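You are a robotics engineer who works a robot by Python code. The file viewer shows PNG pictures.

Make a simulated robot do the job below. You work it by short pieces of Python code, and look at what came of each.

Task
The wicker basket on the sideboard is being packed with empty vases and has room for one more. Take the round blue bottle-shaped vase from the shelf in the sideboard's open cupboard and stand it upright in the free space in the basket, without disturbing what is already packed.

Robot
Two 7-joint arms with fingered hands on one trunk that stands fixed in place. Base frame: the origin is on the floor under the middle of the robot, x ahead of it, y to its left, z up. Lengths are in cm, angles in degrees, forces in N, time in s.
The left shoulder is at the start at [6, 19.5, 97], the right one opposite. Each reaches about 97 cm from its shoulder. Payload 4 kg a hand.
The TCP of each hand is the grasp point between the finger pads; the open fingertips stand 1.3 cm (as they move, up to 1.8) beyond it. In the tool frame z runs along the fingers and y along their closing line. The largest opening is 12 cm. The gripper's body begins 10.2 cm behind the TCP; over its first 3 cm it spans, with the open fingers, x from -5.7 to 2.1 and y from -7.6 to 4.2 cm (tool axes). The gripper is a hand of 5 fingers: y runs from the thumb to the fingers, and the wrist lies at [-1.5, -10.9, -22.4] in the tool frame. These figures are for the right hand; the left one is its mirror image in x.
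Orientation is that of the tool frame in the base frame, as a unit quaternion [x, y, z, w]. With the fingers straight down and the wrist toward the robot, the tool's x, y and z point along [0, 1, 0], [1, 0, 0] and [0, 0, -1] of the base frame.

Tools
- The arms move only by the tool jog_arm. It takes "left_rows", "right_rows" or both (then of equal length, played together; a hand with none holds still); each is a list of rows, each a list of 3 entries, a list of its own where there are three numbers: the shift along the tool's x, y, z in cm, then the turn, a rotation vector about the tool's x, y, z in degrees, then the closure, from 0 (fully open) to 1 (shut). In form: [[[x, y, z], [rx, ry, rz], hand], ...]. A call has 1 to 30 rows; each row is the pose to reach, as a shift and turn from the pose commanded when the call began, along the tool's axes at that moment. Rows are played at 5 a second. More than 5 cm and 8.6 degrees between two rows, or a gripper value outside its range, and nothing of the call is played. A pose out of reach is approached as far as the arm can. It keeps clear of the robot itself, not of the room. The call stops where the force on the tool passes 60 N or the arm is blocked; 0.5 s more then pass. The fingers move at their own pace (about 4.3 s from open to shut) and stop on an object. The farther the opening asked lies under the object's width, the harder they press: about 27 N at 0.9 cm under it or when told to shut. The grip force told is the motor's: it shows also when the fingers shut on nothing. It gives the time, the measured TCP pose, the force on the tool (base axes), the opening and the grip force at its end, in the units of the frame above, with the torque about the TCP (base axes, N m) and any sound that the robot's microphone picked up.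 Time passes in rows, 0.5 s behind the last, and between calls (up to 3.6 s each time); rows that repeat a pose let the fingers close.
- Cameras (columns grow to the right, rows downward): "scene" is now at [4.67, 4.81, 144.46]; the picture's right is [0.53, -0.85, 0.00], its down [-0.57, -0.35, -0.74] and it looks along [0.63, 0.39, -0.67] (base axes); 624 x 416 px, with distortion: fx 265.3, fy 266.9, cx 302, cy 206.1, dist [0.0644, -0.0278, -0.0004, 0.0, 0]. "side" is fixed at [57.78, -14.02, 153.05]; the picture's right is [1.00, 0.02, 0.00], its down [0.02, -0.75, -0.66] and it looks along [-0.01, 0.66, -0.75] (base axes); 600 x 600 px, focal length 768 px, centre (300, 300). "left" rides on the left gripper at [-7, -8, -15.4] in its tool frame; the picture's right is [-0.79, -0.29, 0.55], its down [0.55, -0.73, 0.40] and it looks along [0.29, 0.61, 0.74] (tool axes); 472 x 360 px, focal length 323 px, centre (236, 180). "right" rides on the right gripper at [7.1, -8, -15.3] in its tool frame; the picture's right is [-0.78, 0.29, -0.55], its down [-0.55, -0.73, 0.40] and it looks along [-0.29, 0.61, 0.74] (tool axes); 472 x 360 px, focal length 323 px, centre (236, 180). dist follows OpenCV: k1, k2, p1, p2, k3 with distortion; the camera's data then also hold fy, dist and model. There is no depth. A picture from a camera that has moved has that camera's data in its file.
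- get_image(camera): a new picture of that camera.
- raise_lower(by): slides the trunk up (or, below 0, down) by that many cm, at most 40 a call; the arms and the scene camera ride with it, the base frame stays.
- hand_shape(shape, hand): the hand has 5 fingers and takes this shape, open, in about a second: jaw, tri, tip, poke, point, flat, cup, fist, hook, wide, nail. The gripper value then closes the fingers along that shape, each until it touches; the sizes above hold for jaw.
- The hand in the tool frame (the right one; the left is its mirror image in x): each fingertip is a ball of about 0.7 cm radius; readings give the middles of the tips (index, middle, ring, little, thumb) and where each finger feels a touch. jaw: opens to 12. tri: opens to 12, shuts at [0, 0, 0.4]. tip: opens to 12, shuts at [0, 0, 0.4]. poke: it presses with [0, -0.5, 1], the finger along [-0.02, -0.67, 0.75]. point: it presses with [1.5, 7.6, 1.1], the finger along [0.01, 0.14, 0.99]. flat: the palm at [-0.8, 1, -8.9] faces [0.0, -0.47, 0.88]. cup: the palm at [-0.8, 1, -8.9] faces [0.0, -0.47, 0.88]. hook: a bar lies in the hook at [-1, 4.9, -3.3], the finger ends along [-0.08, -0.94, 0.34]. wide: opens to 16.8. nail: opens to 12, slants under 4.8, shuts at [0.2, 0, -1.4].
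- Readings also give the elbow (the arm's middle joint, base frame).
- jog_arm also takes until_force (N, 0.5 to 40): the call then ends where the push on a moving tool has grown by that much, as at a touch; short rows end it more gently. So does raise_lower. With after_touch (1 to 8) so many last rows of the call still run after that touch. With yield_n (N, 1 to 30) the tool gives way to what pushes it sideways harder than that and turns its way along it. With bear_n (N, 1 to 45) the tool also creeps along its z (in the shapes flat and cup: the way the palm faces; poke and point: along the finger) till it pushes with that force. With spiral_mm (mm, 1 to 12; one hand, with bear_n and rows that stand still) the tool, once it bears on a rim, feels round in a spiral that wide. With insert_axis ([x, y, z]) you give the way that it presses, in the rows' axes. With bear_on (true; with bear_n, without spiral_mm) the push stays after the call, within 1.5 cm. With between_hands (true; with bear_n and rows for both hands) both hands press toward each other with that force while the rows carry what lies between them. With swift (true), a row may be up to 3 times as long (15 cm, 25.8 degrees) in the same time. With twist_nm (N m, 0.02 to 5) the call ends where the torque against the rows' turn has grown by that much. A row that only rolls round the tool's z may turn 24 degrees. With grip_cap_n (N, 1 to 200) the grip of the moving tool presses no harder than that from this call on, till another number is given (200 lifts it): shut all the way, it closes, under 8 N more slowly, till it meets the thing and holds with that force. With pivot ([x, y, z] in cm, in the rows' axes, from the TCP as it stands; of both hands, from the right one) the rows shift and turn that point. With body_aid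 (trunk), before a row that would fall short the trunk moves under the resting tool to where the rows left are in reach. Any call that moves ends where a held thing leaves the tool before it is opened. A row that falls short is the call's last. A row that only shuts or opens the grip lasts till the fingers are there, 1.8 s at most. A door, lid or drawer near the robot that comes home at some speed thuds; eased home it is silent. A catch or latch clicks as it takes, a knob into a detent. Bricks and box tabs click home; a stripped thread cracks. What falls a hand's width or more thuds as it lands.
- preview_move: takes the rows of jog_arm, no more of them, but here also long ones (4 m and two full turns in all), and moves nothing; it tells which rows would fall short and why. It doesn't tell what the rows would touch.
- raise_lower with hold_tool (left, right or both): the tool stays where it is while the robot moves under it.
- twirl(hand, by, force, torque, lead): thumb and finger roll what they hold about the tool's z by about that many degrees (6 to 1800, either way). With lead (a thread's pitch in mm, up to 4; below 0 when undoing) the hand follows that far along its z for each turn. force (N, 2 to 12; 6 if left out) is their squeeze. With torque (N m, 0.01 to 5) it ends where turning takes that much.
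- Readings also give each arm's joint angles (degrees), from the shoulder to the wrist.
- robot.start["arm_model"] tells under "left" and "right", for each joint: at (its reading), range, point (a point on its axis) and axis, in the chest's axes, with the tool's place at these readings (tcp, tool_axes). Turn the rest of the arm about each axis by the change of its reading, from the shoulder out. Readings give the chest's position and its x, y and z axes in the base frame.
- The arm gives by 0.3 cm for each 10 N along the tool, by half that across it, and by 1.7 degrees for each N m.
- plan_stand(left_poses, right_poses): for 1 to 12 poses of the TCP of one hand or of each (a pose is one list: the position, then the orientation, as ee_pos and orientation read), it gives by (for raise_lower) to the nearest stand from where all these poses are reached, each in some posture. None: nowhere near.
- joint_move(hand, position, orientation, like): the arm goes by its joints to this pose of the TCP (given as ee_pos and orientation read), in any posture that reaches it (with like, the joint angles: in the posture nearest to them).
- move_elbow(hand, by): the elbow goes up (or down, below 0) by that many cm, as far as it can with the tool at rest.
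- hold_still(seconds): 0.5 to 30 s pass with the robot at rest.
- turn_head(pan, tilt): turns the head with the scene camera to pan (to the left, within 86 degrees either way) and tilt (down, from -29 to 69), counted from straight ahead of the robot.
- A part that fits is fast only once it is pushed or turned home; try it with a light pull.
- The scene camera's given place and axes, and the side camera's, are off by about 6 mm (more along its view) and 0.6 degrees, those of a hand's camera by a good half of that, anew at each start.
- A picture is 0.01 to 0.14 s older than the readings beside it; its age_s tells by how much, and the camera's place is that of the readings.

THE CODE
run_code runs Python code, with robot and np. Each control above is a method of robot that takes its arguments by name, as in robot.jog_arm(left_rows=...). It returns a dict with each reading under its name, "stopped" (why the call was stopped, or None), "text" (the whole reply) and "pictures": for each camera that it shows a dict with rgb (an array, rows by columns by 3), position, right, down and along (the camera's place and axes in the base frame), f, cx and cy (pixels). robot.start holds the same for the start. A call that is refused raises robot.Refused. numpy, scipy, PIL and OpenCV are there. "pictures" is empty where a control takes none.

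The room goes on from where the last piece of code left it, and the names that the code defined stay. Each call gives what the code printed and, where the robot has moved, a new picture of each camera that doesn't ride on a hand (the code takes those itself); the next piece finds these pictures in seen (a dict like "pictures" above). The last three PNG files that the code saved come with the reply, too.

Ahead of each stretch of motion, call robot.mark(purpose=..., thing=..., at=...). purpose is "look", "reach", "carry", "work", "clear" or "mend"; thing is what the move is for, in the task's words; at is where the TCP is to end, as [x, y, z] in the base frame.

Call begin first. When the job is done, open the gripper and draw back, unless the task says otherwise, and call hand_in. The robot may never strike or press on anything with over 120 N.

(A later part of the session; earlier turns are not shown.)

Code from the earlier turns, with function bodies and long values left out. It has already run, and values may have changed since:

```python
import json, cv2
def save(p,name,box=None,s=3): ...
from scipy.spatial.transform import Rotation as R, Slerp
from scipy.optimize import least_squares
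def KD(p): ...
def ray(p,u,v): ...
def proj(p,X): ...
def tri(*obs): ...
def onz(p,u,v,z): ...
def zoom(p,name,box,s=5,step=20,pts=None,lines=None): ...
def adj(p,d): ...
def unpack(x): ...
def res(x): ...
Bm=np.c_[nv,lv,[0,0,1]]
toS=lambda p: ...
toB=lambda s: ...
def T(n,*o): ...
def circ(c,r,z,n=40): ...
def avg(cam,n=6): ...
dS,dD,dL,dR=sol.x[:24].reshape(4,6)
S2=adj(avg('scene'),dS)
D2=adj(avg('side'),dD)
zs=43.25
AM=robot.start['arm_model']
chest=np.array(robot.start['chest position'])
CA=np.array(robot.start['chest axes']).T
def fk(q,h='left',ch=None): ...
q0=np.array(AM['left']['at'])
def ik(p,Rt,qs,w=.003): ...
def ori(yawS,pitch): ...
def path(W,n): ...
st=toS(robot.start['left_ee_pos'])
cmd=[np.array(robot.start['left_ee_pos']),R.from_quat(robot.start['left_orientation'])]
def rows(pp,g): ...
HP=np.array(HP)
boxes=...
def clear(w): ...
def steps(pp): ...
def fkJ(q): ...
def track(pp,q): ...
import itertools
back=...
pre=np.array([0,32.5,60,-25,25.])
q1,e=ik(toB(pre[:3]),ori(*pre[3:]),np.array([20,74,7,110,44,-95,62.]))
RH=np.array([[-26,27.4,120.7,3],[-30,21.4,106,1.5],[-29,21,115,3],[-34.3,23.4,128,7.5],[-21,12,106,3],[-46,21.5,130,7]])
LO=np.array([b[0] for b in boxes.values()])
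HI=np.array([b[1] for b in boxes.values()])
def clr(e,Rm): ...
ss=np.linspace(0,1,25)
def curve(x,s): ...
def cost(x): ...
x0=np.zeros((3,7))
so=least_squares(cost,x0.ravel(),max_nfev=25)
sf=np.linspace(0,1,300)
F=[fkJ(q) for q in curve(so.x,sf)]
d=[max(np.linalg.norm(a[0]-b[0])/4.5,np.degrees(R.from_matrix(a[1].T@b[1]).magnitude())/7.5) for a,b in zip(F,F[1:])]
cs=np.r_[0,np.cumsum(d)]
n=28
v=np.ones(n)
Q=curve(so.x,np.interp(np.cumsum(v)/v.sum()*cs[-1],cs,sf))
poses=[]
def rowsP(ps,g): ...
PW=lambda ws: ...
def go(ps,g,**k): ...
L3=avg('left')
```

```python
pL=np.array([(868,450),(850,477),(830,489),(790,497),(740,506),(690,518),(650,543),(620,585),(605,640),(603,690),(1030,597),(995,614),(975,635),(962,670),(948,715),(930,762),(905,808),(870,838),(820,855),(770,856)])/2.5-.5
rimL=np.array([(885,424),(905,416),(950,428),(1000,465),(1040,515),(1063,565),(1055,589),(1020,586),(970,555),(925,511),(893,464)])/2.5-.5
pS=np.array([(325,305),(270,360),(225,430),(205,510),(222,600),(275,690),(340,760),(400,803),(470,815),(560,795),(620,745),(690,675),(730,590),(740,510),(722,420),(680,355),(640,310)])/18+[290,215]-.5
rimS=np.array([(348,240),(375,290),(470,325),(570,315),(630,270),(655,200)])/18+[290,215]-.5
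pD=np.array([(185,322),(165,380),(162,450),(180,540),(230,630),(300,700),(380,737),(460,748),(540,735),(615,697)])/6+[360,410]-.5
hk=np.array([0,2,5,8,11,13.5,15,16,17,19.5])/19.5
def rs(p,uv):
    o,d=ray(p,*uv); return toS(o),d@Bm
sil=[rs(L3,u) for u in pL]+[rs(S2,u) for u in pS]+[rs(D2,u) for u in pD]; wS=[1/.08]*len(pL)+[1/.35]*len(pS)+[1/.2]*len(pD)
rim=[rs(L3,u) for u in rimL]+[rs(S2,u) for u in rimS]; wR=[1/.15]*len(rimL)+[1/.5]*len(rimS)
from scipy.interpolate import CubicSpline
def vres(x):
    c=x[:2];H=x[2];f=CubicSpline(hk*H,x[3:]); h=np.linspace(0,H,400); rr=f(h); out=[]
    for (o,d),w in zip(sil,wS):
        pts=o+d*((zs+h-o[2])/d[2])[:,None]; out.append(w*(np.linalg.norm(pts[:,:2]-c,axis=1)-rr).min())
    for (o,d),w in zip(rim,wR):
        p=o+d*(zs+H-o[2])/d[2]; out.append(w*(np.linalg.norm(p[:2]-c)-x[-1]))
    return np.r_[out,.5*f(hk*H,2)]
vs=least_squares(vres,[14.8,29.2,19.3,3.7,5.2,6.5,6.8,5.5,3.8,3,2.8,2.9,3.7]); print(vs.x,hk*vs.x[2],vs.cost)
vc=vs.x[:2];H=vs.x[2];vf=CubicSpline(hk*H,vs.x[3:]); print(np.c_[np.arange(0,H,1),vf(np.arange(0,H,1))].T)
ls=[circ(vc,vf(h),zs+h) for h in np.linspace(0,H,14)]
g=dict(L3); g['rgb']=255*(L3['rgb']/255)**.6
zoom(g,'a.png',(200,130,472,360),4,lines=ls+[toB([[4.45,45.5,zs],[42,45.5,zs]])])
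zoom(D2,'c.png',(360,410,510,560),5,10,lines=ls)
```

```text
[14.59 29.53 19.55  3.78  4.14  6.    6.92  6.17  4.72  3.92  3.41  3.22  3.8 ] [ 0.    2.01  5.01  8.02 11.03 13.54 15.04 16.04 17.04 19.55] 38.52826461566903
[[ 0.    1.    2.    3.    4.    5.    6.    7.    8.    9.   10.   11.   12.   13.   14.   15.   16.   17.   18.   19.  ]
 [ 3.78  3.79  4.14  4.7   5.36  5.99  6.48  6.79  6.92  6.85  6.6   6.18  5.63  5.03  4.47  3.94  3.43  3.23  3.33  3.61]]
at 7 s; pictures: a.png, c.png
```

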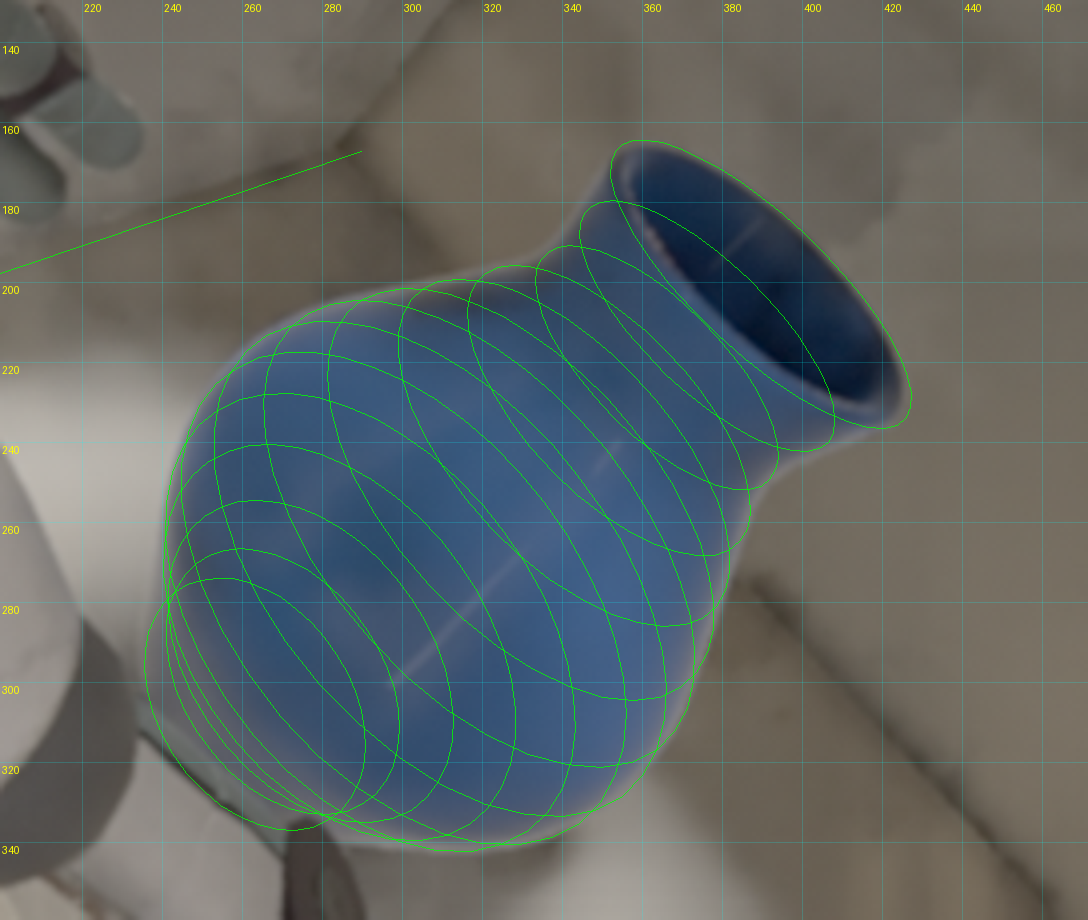

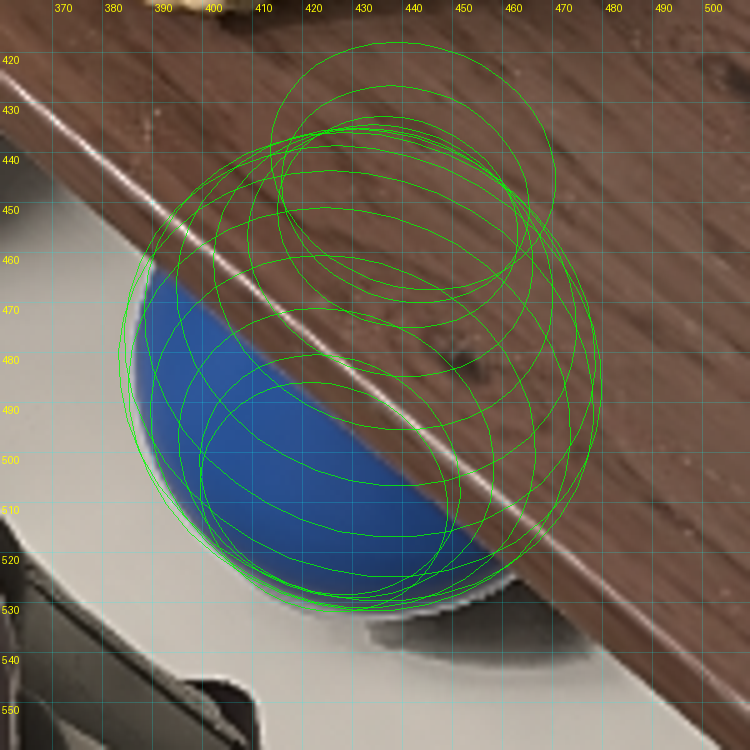

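```python
Xc,e=tri((S2,408,147),(D2,115,332)); Rr=R.from_quat(robot.start['right_orientation']); print('cam body in tool',Rr.inv().apply(Xc-robot.start['right_ee_pos']),e)
o,d=rs(L3,(283.5,166)); bc=o+d*(zs-o[2])/d[2]; print('back corner',bc)
for uv in[(430,2),(468,28)]:
    o,d=rs(L3,uv); print(o+d*(bc[0]-o[0])/d[0])
robot.mark(purpose='reach',thing='round blue bottle-shaped vase',at=toB([14.8,29.3,60.3]).tolist())
r=robot.hand_shape(shape='tri',hand='left'); print(r['left_fingertips'],r['left_finger_gap'],r['left_ee_pos'],r['left_orientation'])
L4=avg('left'); g=dict(L4); g['rgb']=255*(L4['rgb']/255)**.7; zoom(g,'a.png',(0,0,472,360),2.5)
```

```text
cam body in tool [  7.57  -8.66 -16.93] [0.14 0.14]
back corner [40.54 46.25 43.25]
[40.54 44.93 76.51]
[40.54 38.86 76.48]
[[-0.85, 6.68, 0.45], [0.9, 6.66, 0.5], [2.33, -1.09, -5.93], [3.82, -1.21, -6.84], [-0.01, -6.73, 0.24]] 12.0 [63.13, 31.31, 59.98] [-0.145, 0.832, 0.092, 0.528]
at 7 s; pictures: scene, side, a.png
```

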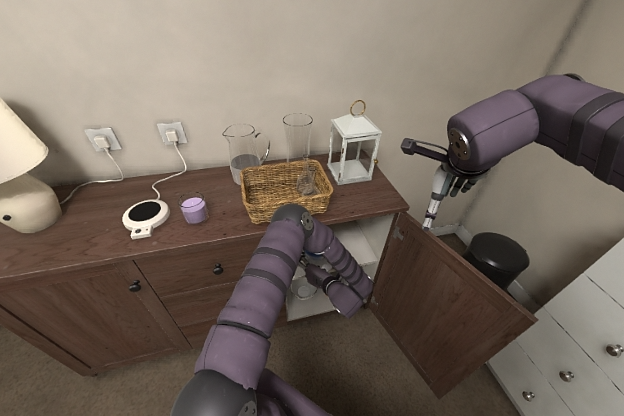

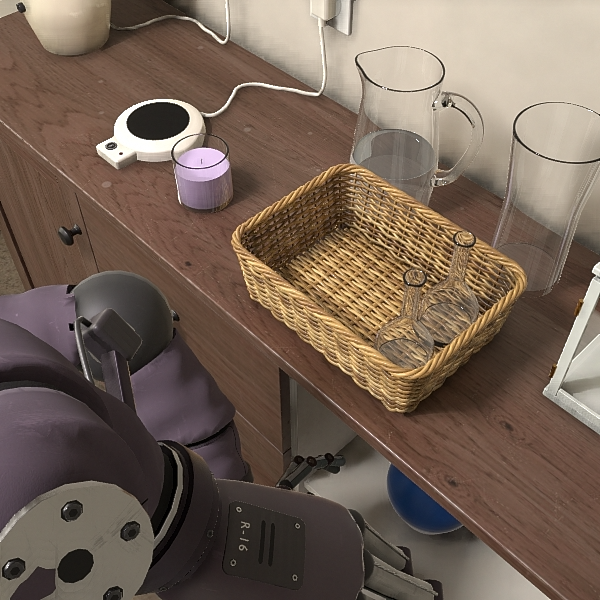

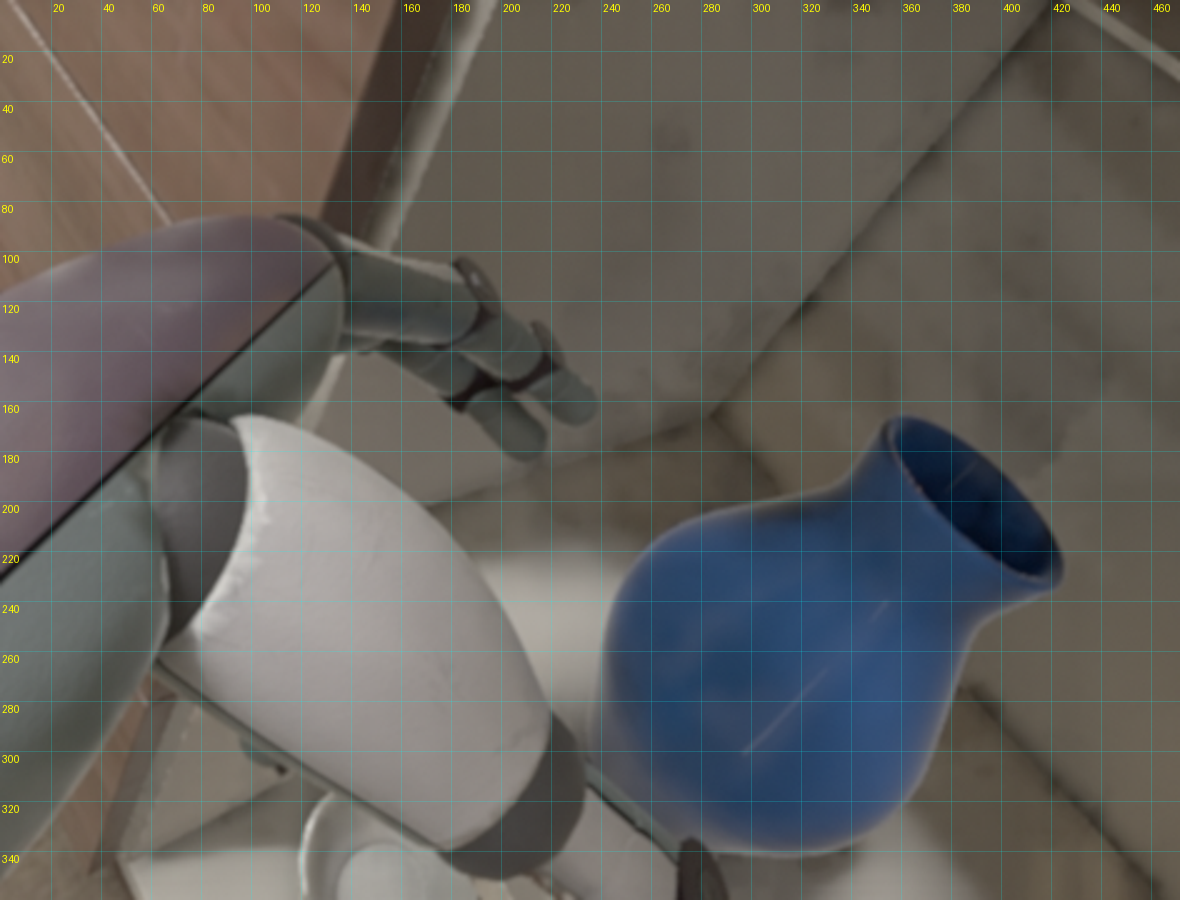

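```python
qn=np.array(r['left_joint angles'])
HP[-3]=[-7.6,-8.7,-16.9,2.3]
def armclear(pts):
    p=np.r_[np.linspace(pts[3],pts[4],5),np.linspace(pts[4],pts[5],12)]
    d=np.linalg.norm(np.maximum(np.maximum(LO[:,None]-p,p-HI[:,None]),0),axis=2); i=np.unravel_index(d.argmin(),d.shape); return list(boxes)[i[0]],d.min().round(1),p[i[1]].round()
for yw,pt in[(-25,19),(-15,19),(-35,19)]:
    pp=path([pre,[14.65,29.45,60.2,yw,pt]],10)
    for w,(q,pts) in list(zip(pp,track(pp,qn)))[3::3]: print(w,q.round(),pts[3].round(),pts[4].round(),pts[5].round(),armclear(pts),clear(w))
    print()
print(toS(fkJ(qn)[2]))
zoom(adj(seen['side'],dD),'a.png',(0,220,400,600),2.5,pts=fkJ(qn)[2][3:],lines=[fkJ(qn)[2][3:]])
zoom(adj(seen['scene'],dS),'b.png',(200,150,420,370),4,pts=fkJ(qn)[2][3:],lines=[fkJ(qn)[2][3:]])
```

```text
[  5.23  31.41  60.07 -25.    22.86] [ 15.  76.  13.  85.  48. -85.  43.] [-18.  47.  99.] [-15.  39.  90.] [-19.  31.  67.] ('basketF', np.float64(16.1), array([-15.,  39.,  90.])) ('left', np.float64(3.6))
[ 11.51  30.1   60.16 -25.    20.29] [ 17.  79.  12.  72.  45. -79.  38.] [-18.  47.  97.] [-13.  39.  89.] [-13.  29.  67.] ('top', np.float64(12.9), array([-13.,  35.,  79.])) ('top', np.float64(4.2))
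[ 14.65  29.45  60.2  -25.    19.  ] [ 17.  81.  12.  65.  44. -76.  36.] [-18.  47.  95.] [-12.  39.  88.] [-10.  29.  66.] ('top', np.float64(10.9), array([-11.,  34.,  76.])) ('top', np.float64(3.1))

[  5.23  31.41  60.07 -21.43  22.86] [ 15.  77.  14.  82.  50. -87.  42.] [-18.  47.  98.] [-15.  39.  90.] [-18.  29.  67.] ('basketF', np.float64(16.1), array([-15.,  39.,  90.])) ('left', np.float64(3.9))
[ 11.51  30.1   60.16 -17.14  20.29] [ 16.  82.  15.  65.  51. -83.  35.] [-19.  46.  95.] [-13.  38.  88.] [-12.  26.  67.] ('top', np.float64(12.8), array([-13.,  33.,  78.])) ('top', np.float64(3.9))
[ 14.65  29.45  60.2  -15.    19.  ] [ 16.  86.  16.  54.  51. -81.  30.] [-19.  46.  93.] [-13.  37.  87.] [-9. 25. 66.] ('top', np.float64(11.0), array([-11.,  30.,  76.])) ('top', np.float64(3.0))

[  5.23  31.41  60.07 -28.57  22.86] [ 16.  75.  12.  88.  45. -84.  44.] [-18.  48.  99.] [-15.  40.  91.] [-19.  32.  67.] ('basketF', np.float64(16.1), array([-15.,  40.,  91.])) ('left', np.float64(3.4))
[ 11.51  30.1   60.16 -32.86  20.29] [ 18.  76.  10.  79.  38. -75.  42.] [-17.  48.  98.] [-13.  41.  90.] [-12.  33.  67.] ('top', np.float64(12.7), array([-13.,  36.,  77.])) ('top', np.float64(4.3))
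[ 14.65  29.45  60.2  -35.    19.  ] [ 19.  77.   9.  73.  35. -71.  41.] [-17.  49.  97.] [-12.  41.  89.] [-9. 33. 66.] ('top', np.float64(10.6), array([-10.,  37.,  77.])) ('top', np.float64(3.1))

[[-52.97  60.31  81.4 ]
 [-48.94  64.34  97.  ]
 [-39.61  59.71  98.82]
 [-18.31  46.78  99.97]
 [-17.05  38.99  91.03]
 [-23.82  31.5   68.25]
 [-17.45  33.18  65.88]]
at 7 s; pictures: a.png, b.png
```

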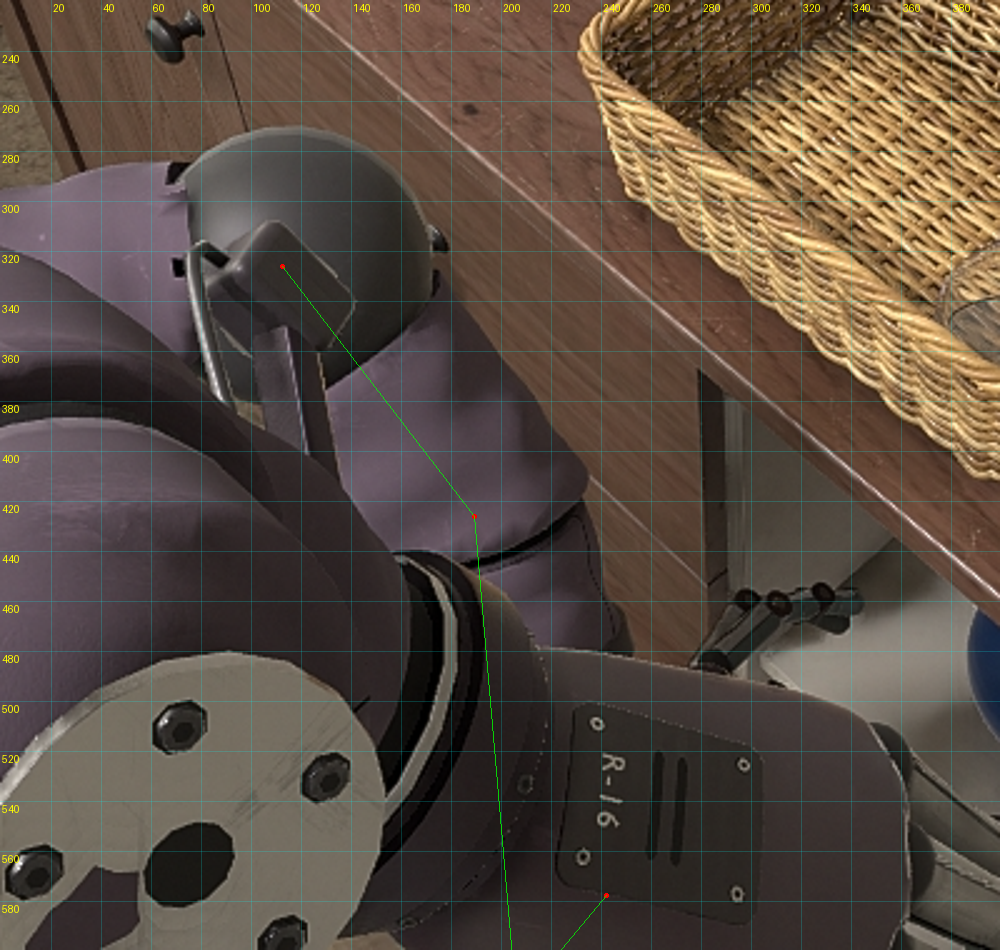

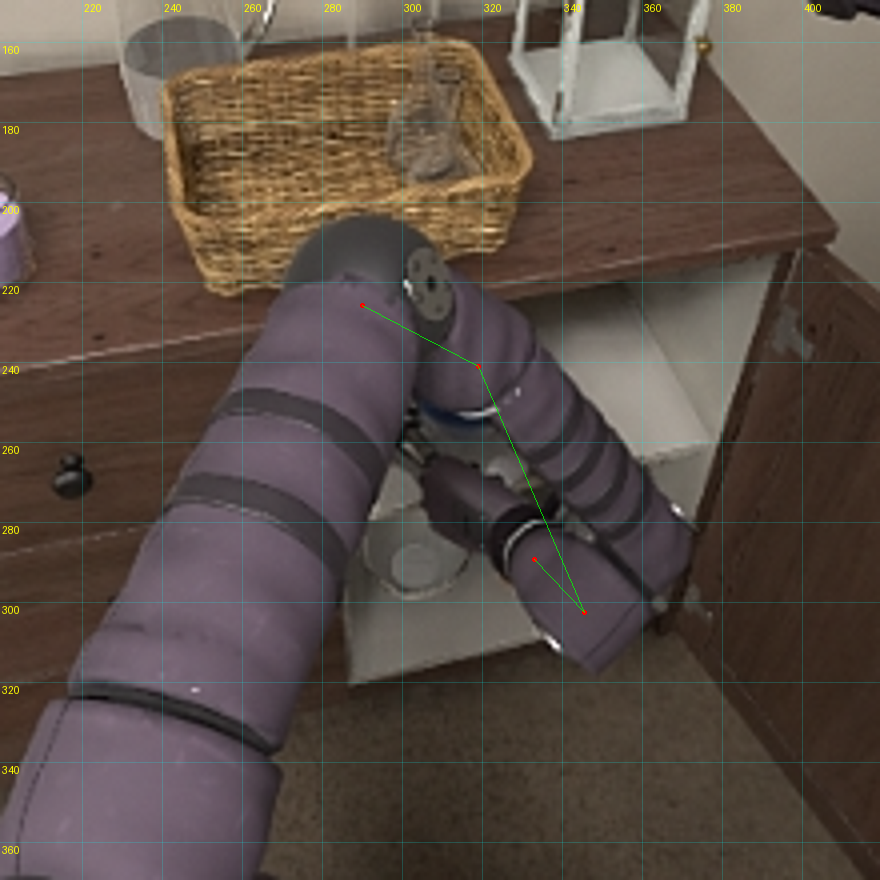

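```python
G=np.array([14.6,29.45,60.15,-29,19.])
pp=path([pre,G],12); qq=track(pp,qn)[-1][0]; f=fkJ(qq); ax6=f[3][3:,5]@Bm; ax6*=-np.sign(ax6[1]); pts=toS(f[2]); pts2=pts.copy(); pts2[5]+=7*ax6; pts2[4]+=3*ax6
print(ax6,armclear(pts2),[clear(w) for w in pp[::2]])
assert armclear(pts2)[1]>8
robot.mark(purpose='reach',thing='round blue bottle-shaped vase',at=toB(G[:3]).tolist())
r=go(PW(pp),0.08)
L5=avg('left'); g=dict(L5); g['rgb']=255*(L5['rgb']/255)**.7
zoom(g,'a.png',(0,0,472,360),2.5,lines=[circ(vc,vf(h),zs+h) for h in (16.8,H)])
```

```text
[ 0.29 -0.72  0.63] ('top', np.float64(8.8), array([-9., 29., 76.])) [('left', np.float64(3.4)), ('left', np.float64(3.5)), ('left', np.float64(3.6)), ('left', np.float64(4.3)), ('top', np.float64(3.9)), ('top', np.float64(3.2))]
time: 10.3
left_ee_pos: [75.5, 39.64, 60.21]
left_orientation: [-0.113, 0.807, 0.081, 0.574]
left_force: [-0.1, 0.1, -0.1]
left_torque: [0.02, 0.01, -0.02]
left_finger_gap: 10.72
left_grasp_force: 0.1
left_shape: tri
left_fingertips: [[-0.84, 6.24, 0.4], [0.88, 6.2, 0.54], [2.41, -1.08, -6.54], [3.69, -1.07, -7.34], [0.03, -6.28, 0.26]]
left_joint angles: [18.1, 78.8, 11.8, 69.8, 40.6, -74.4, 37.7]
left_elbow: [39.59, 29.92, 96.13]
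left joints allow a turn about the tool's z of: [330.0, -190.0]
trunk travel left (down, up): [-39.2, 19.8]
chest position: [0.22, 0.11, 96.87]
chest axes: [[1.0, 0.0, -0.0024], [0.0, 1.0, -0.0005], [0.0024, 0.0005, 1.0]]
head pan, tilt: [32.0, 41.8]
S: [14.52 29.48 60.21] stopped None
at 10 s; pictures: scene, side, a.png
```

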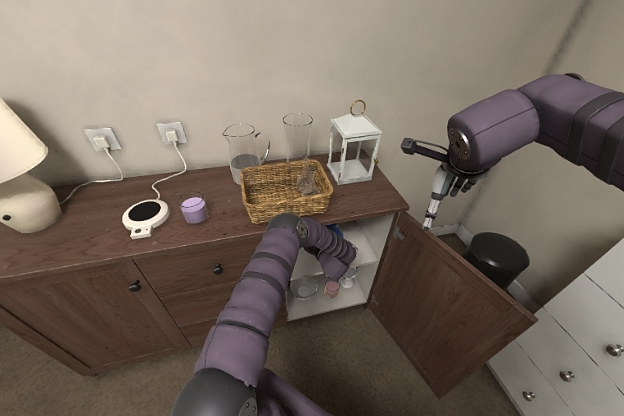

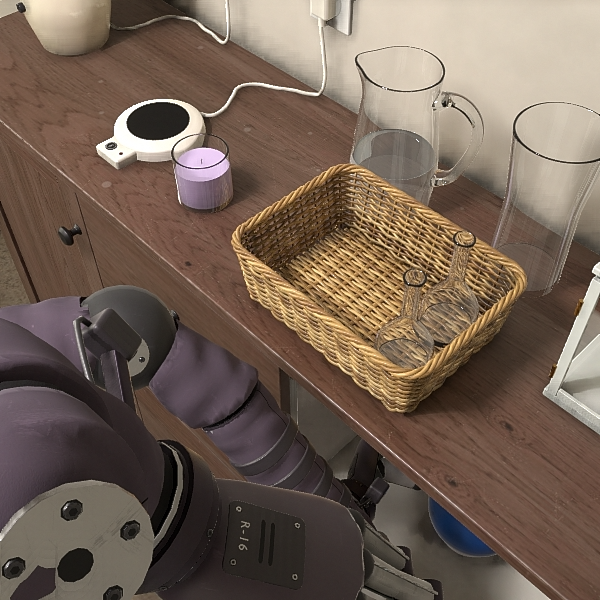

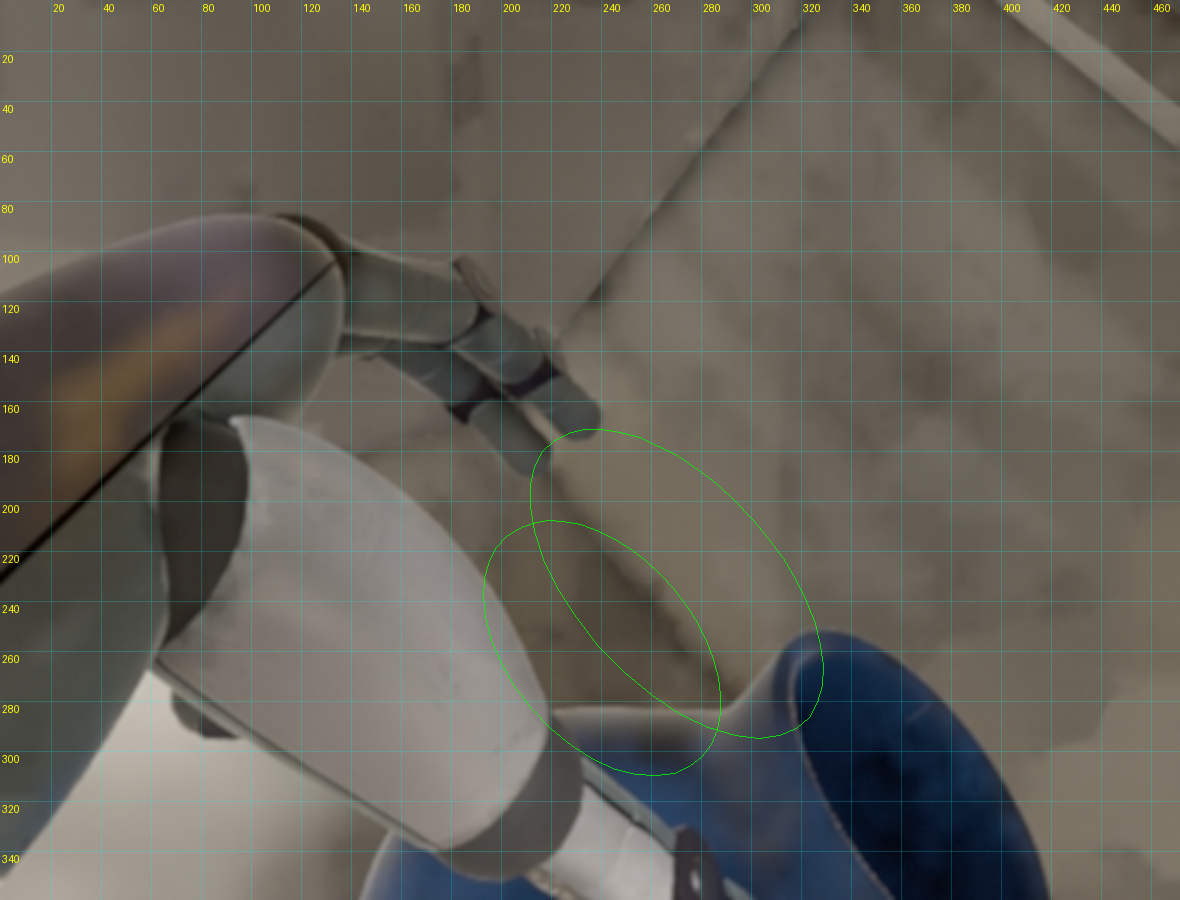

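```python
L6=avg('left'); g=dict(L6); g['rgb']=255*(L6['rgb']/255)**.7
zoom(g,'a.png',(0,0,472,360),2.5,lines=[circ(vc,vf(h),zs+h) for h in (16.8,H)])
D6=adj(avg('side'),dD); zoom(D6,'b.png',(320,400,560,600),4,10)
R6=adj(avg('right'),dR); zoom(R6,'c.png',(0,60,240,300),4,10)
print(robot.get_image(camera='left')['text'])
```

```text
taken
at 10 s; pictures: a.png, b.png, c.png
```

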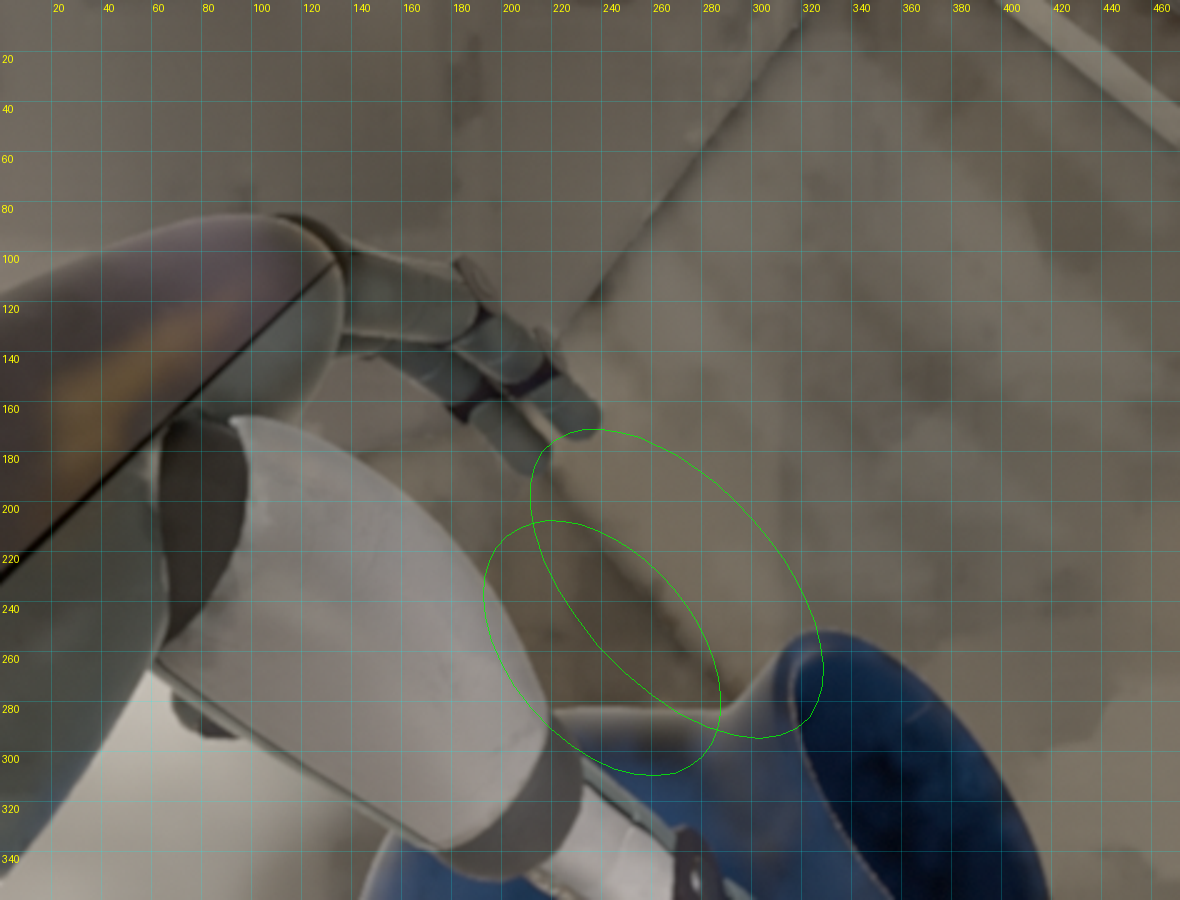

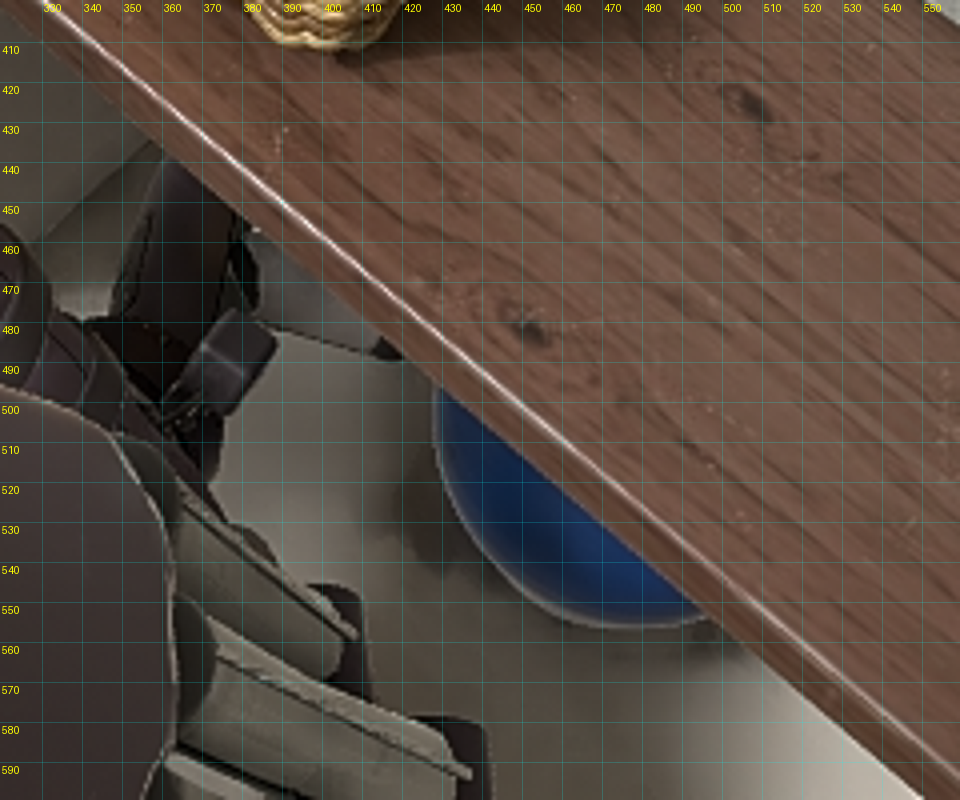

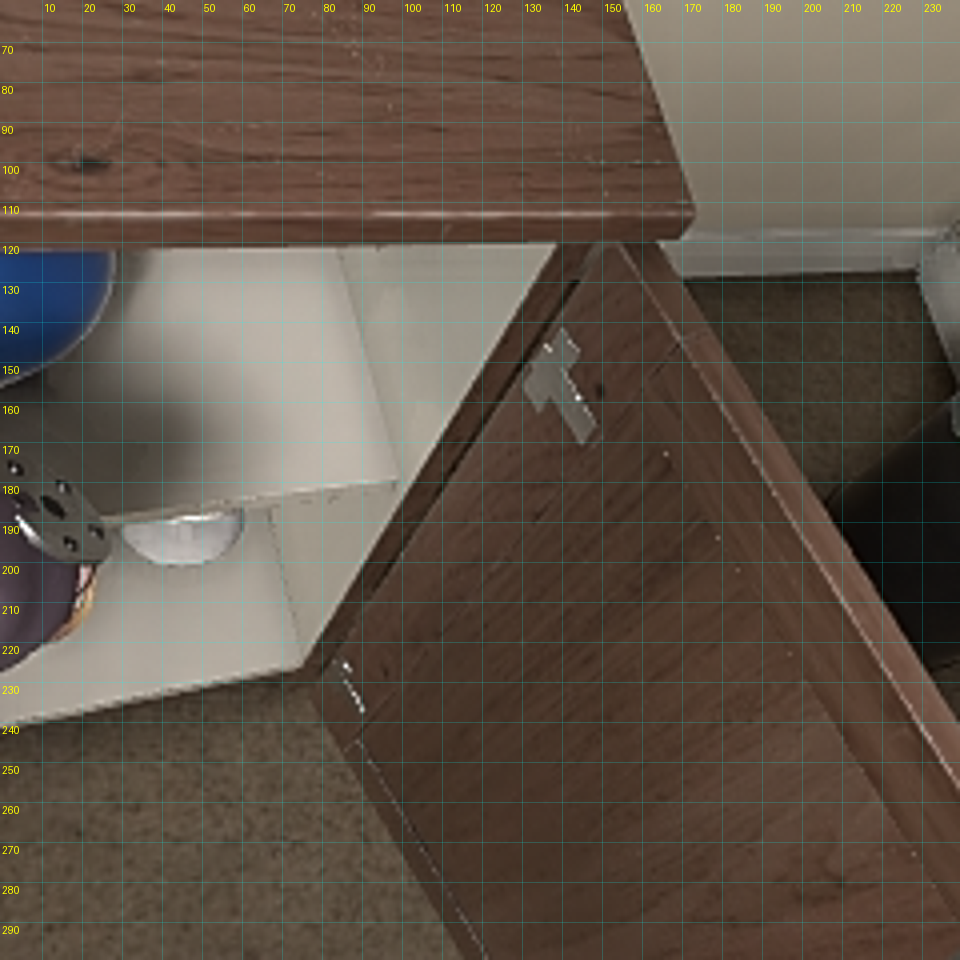

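```python
pL=np.array([(570,708),(630,706),(690,709),(730,708),(755,680),(775,655),(392,835),(372,868),(360,897)])/2.5-.5
rimL=np.array([(795,638),(830,630),(880,645),(940,690),(990,752),(1030,830),(1049,895)])/2.5-.5
pD=np.array([(433,390),(433,440),(447,500),(480,560),(530,603),(590,625),(650,629),(712,618)])/4+[320,400]-.5
pR=np.array([(115,256),(110,295),(88,335),(50,367),(3,387)])/4+[0,60]-.5
sil=[rs(L6,u) for u in pL]+[rs(D6,u) for u in pD]+[rs(R6,u) for u in pR]; wS=[1/.12]*len(pL)+[1/.25]*(len(pD)+len(pR))
rim=[rs(L6,u) for u in rimL]
hh=np.linspace(0,H,400); rh=vf(hh)
def pres(x,sil,wS,rim):
    Rv=R.from_rotvec(np.radians([x[3],x[4],0])).as_matrix(); out=[]
    for (o,d),w in zip(sil,wS):
        o=(o-x[:3])@Rv; d=d@Rv; pts=o+d*((hh-o[2])/d[2])[:,None]; out.append(w*(np.linalg.norm(pts[:,:2],axis=1)-rh).min())
    for o,d in rim:
        o=(o-x[:3])@Rv; d=d@Rv; p=o+d*(H-o[2])/d[2]; out.append((np.linalg.norm(p[:2])-rh[-1])/.2)
    return np.array(out)
s1=least_squares(lambda x:pres(np.r_[x[:2],zs,x[2:]],sil,wS,rim),[16,22,0,0]); print(s1.x,s1.cost,s1.fun)
s2=least_squares(lambda x:pres(np.r_[x[:2],zs,0,0],sil,wS,rim),[16,22]); print(s2.x,s2.cost,s2.fun)
tips=np.array(r['left_fingertips']); Rn=R.from_quat(r['left_orientation']); tp=toS(np.array(r['left_ee_pos'])+Rn.apply(tips)); print(tp, np.linalg.norm(tp[:,:2]-s2.x,axis=1))
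for w in pp:
    tq=toS(toB(w[:3])+ori(*w[3:]).apply(tips)); print(w[:2],np.linalg.norm(tq[:,:2]-vc,axis=1)-vf(tq[:,2]-zs)-.7)
vc2=s2.x
ls=[circ(vc2,vf(h),zs+h) for h in np.linspace(0,H,14)]
zoom(g,'a.png',(0,0,472,360),2.5,lines=ls,pts=toB(tp))
zoom(D6,'b.png',(320,400,560,600),4,10,lines=ls,pts=toB(tp))
```

```text
[16.61 23.01 -0.87 -3.1 ] 11.178487987898118 [ 0.15  0.53  1.04  0.8   0.16 -0.9   0.18  1.02  1.34 -2.01 -2.   -1.39 -0.24  0.4   0.43  0.55  1.21  1.08  0.75  0.49  0.36  0.46 -0.72 -0.46  0.08  0.48
  0.14 -0.63 -0.91]
[16.06 23.2 ] 15.723538912283013 [-0.04  0.43  0.46  0.67  1.52  0.79 -0.55  0.28  0.59 -2.44 -2.44 -1.8  -0.56 -0.28  0.33  0.56  1.33  1.3   0.85  0.48  0.24  0.23 -0.4  -1.1  -0.88 -0.19
 -0.39 -1.3  -1.57]
[[18.11 34.62 60.88]
 [17.72 34.8  59.21]
 [ 7.9  31.92 60.08]
 [ 6.88 32.5  59.13]
 [11.68 23.87 60.09]] [11.6  11.72 11.95 13.07  4.44]
[ 0.41 32.42] [ 9.72  9.97 17.56 18.74 12.93]
[ 1.22 32.25] [ 8.95  9.2  16.73 17.9  12.19]
[ 2.43 31.99] [ 7.82  8.06 15.49 16.64 11.08]
[ 4.06 31.65] [ 6.37  6.59 13.84 14.95  9.63]
[ 5.68 31.31] [ 5.01  5.19 12.18 13.26  8.21]
[ 7.3  30.98] [ 3.78  3.92 10.53 11.57  6.86]
[ 8.92 30.64] [2.76 2.84 8.87 9.88 5.58]
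[10.54 30.3 ] [2.05 2.04 7.21 8.18 4.41]
[12.17 29.96] [1.77 1.65 5.55 6.49 3.41]
[13.38 29.7 ] [1.89 1.67 4.31 5.22 2.82]
[14.19 29.53] [2.11 1.84 3.48 4.38 2.53]
[14.6  29.45] [2.27 1.97 3.07 3.96 2.41]
at 10 s; pictures: a.png, b.png
```

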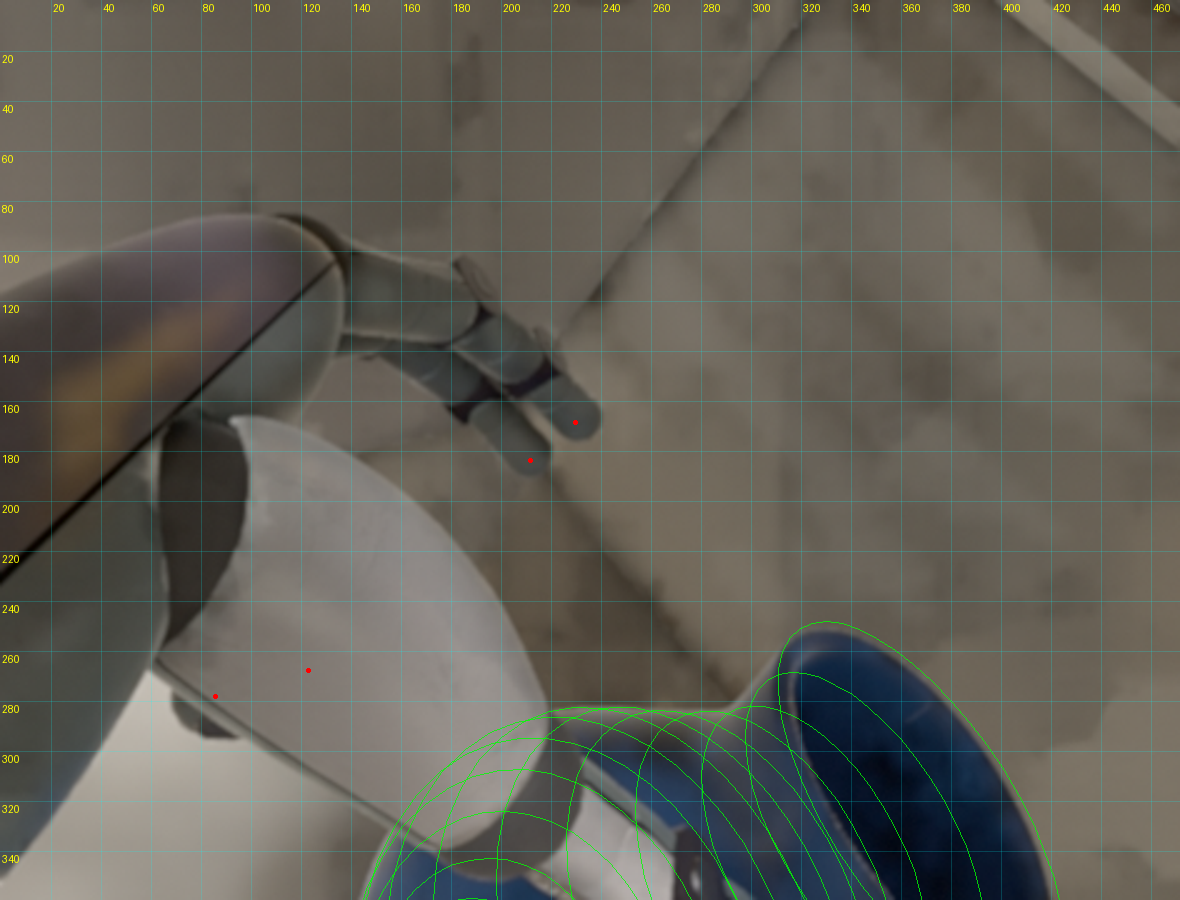

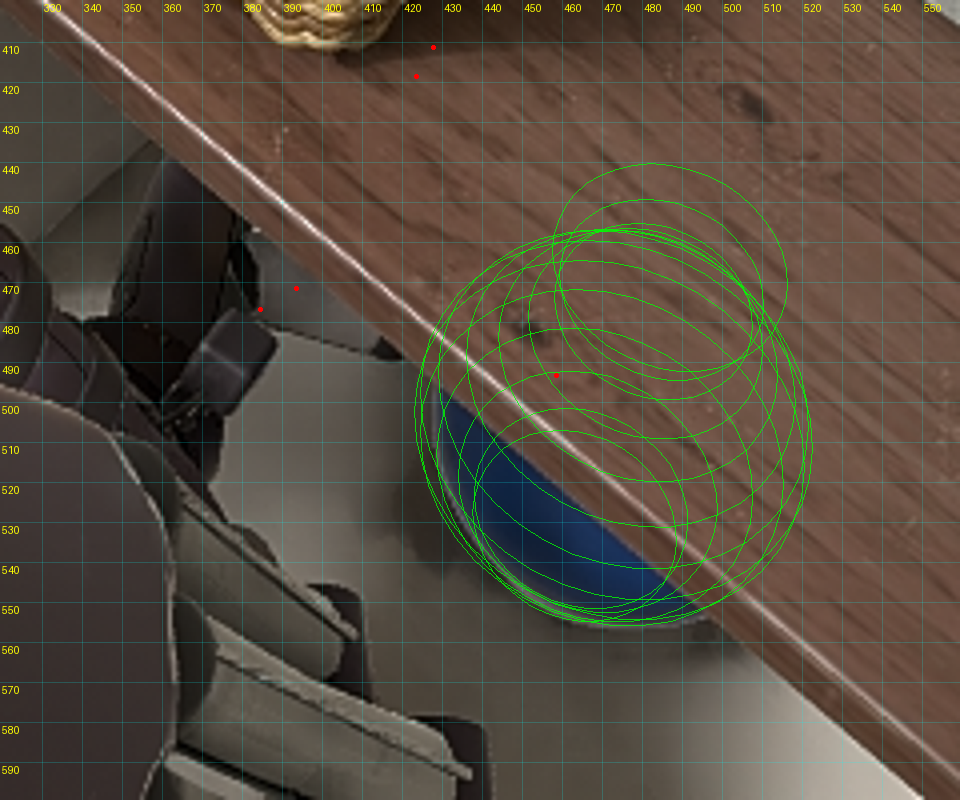

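```python
qn=np.array(r['left_joint angles'])
G2=np.array([16.0,23.1,60.1,-29,18.])
pp=path([G,[12.9,28.2,60.15,-29,19],[13.2,25.0,60.1,-29,18.5],G2],11)
tr=track(pp,qn); qq=tr[-1][0]; f=fkJ(qq); ax6=f[3][3:,5]@Bm; ax6*=-np.sign(ax6[1]); pts2=toS(f[2]); pts2[5]+=7*ax6; pts2[4]+=3*ax6
print(qq,armclear(pts2),clear(G2))
mn=9
for w in pp:
    tq=toS(toB(w[:3])+ori(*w[3:]).apply(tips)); c_=np.linalg.norm(tq[:,:2]-vc2,axis=1)-vf(tq[:,2]-zs)-.7; print(w[:2],c_); mn=min(mn,c_.min())
pv=robot.preview_move(left_rows=rowsP(PW(pp),0))['text']; print(pv)
assert mn>.6 and armclear(pts2)[1]>6.8 and 'every row' in pv
robot.mark(purpose='mend',thing='round blue bottle-shaped vase',at=toB(G2[:3]).tolist())
r=go(PW(pp),0,until_force=3)
L7=avg('left'); g=dict(L7); g['rgb']=255*(L7['rgb']/255)**.7
zoom(g,'a.png',(0,0,472,360),2.5,lines=[circ(vc2,vf(h),zs+h) for h in (16.8,H)])
```

```text
[ 14.57  87.39  15.11  51.62  42.1  -70.66  29.18] ('top', np.float64(8.3), array([-8., 24., 76.])) ('top', np.float64(3.3))
[14.28 29.33] [7.46 7.36 8.05 8.91 0.71]
[13.68 29.04] [7.1  7.01 8.29 9.16 1.29]
[13.02 28.54] [6.54 6.48 8.45 9.34 1.95]
[12.91 27.67] [5.67 5.61 8.02 8.91 2.16]
[12.99 26.49] [4.5  4.42 7.31 8.18 2.4 ]
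[13.13 25.35] [3.38 3.27 6.64 7.49 2.78]
[13.43 24.54] [2.61 2.48 6.04 6.87 3.  ]
[14.21 23.85] [2.11 1.92 5.05 5.87 2.87]
[15.05 23.43] [2.01 1.76 4.12 4.92 2.67]
[15.67 23.2 ] [2.11 1.82 3.45 4.25 2.52]
[16.  23.1] [2.21 1.89 3.11 3.91 2.46]
every row is in reach
left fingertips at the last pose, as now bent (base frame): [[79.9, 42.2, 60.8], [79.5, 42.1, 59.1], [74.6, 33.2, 59.9], [73.6, 32.8, 58.9], [83.1, 30.1, 60.1]]
time: 14.5
left_ee_pos: [81.07, 36.04, 60.07]
left_orientation: [-0.114, 0.801, 0.081, 0.582]
left_force: [-0.1, 0.1, 0.0]
left_torque: [0.04, 0.02, 0.01]
left_finger_gap: 11.18
left_grasp_force: 0.1
left_shape: tri
left_fingertips: [[-0.78, 6.66, 0.48], [0.91, 6.71, 0.56], [2.41, -1.08, -6.54], [3.69, -1.07, -7.34], [0.0, -6.67, 0.14]]
left_joint angles: [14.4, 86.7, 15.0, 52.8, 42.5, -71.1, 29.6]
left_elbow: [40.57, 26.16, 92.85]
left joints allow a turn about the tool's z of: [330.0, -180.0]
trunk travel left (down, up): [-39.2, 19.8]
chest position: [0.23, 0.1, 96.87]
chest axes: [[1.0, 0.0, -0.0025], [0.0, 1.0, -0.0004], [0.0025, 0.0004, 1.0]]
head pan, tilt: [32.0, 41.8]
S: [15.91 23.   60.07] stopped None
at 17 s; pictures: scene, side, a.png
```

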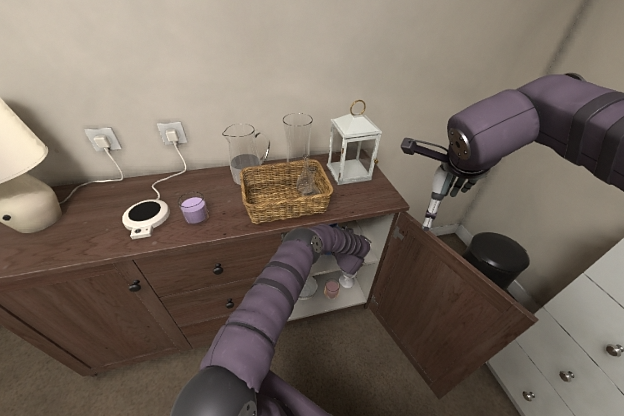

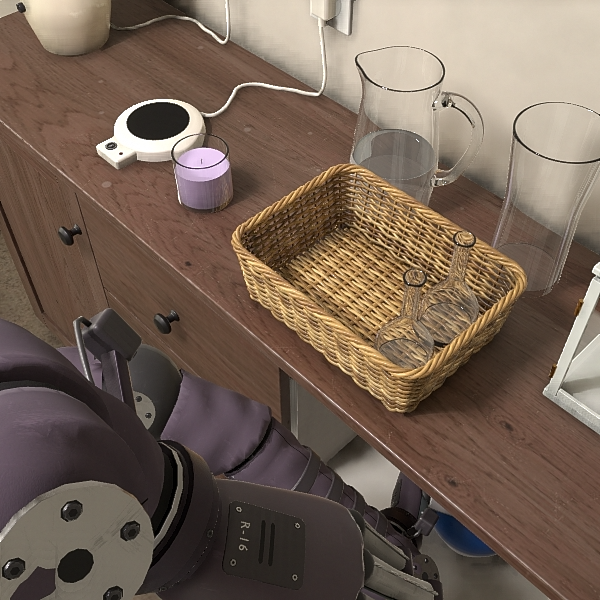

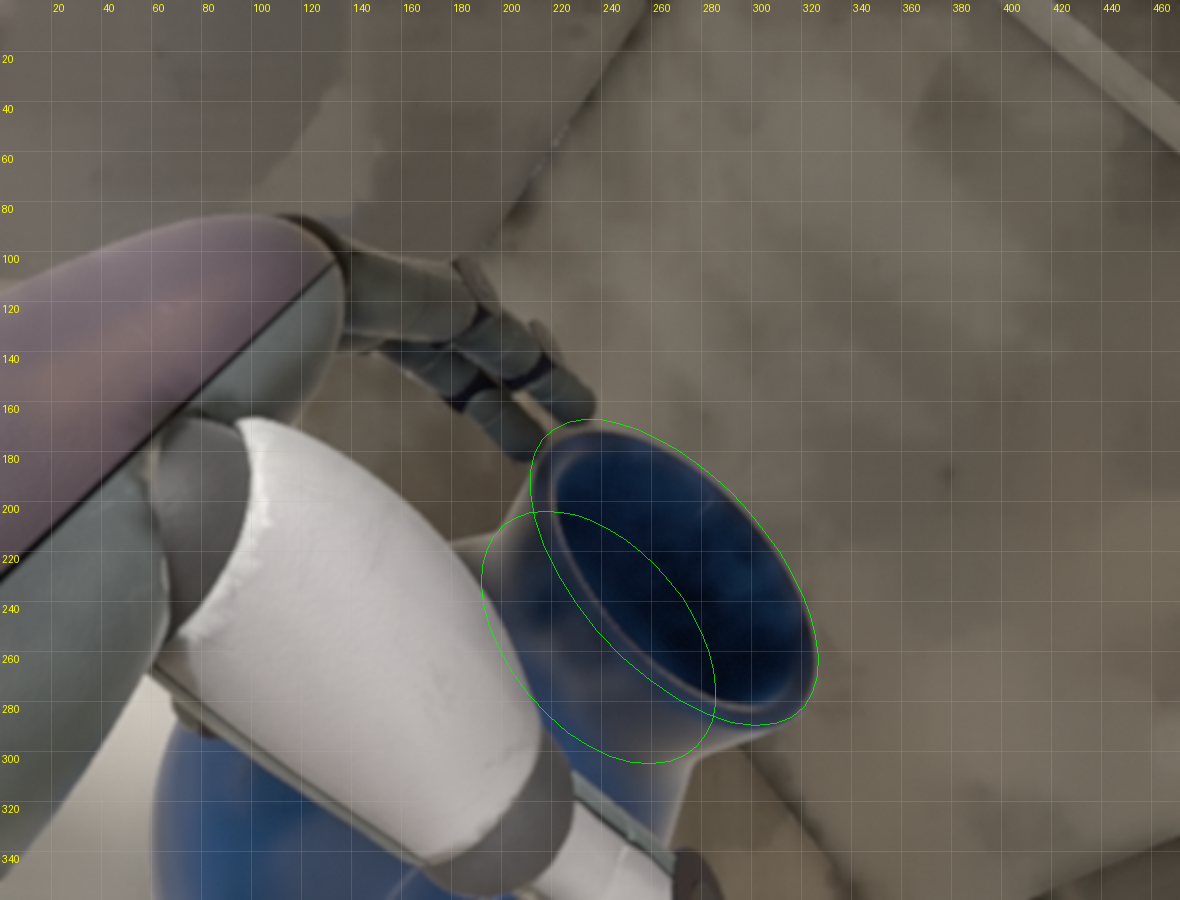

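```python
robot.mark(purpose='reach',thing='round blue bottle-shaped vase',at=toB(G2[:3]).tolist())
r=go(PW([G2]*4),1)
L8=avg('left'); g=dict(L8); g['rgb']=255*(L8['rgb']/255)**.7
zoom(g,'a.png',(0,0,472,360),2.5,lines=[circ(vc2,vf(h),zs+h) for h in (16.8,H)])
```

```text
time: 20.1
left_ee_pos: [81.06, 36.07, 60.08]
left_orientation: [-0.113, 0.801, 0.082, 0.582]
left_force: [0.1, 1.9, 0.4]
left_mean force: [-0.23, 0.83, 0.03]
left_torque: [0.05, 0.05, -0.03]
left_finger_gap: 6.32
left_grasp_force: 27.2
left_shape: tri
left_fingertips: [[-0.9, 4.14, 0.49], [0.74, 4.06, 0.47], [2.42, -0.63, -7.62], [3.71, -0.8, -8.28], [0.02, -3.75, 0.41]]
left_touch: [[-0.93, 3.69, 0.4], [1.0, 3.67, 0.63], -, -, [-0.02, -3.18, 0.39]]
left_joint angles: [14.4, 86.6, 14.9, 52.9, 42.4, -71.1, 29.6]
left_elbow: [40.57, 26.16, 92.85]
left joints allow a turn about the tool's z of: [330.0, -180.0]
trunk travel left (down, up): [-39.2, 19.8]
chest position: [0.22, 0.11, 96.87]
chest axes: [[1.0, 0.0, -0.0024], [0.0, 1.0, -0.0005], [0.0024, 0.0005, 1.0]]
head pan, tilt: [32.0, 41.8]
S: [15.92 23.02 60.08] stopped None
at 20 s; pictures: scene, side, a.png
```

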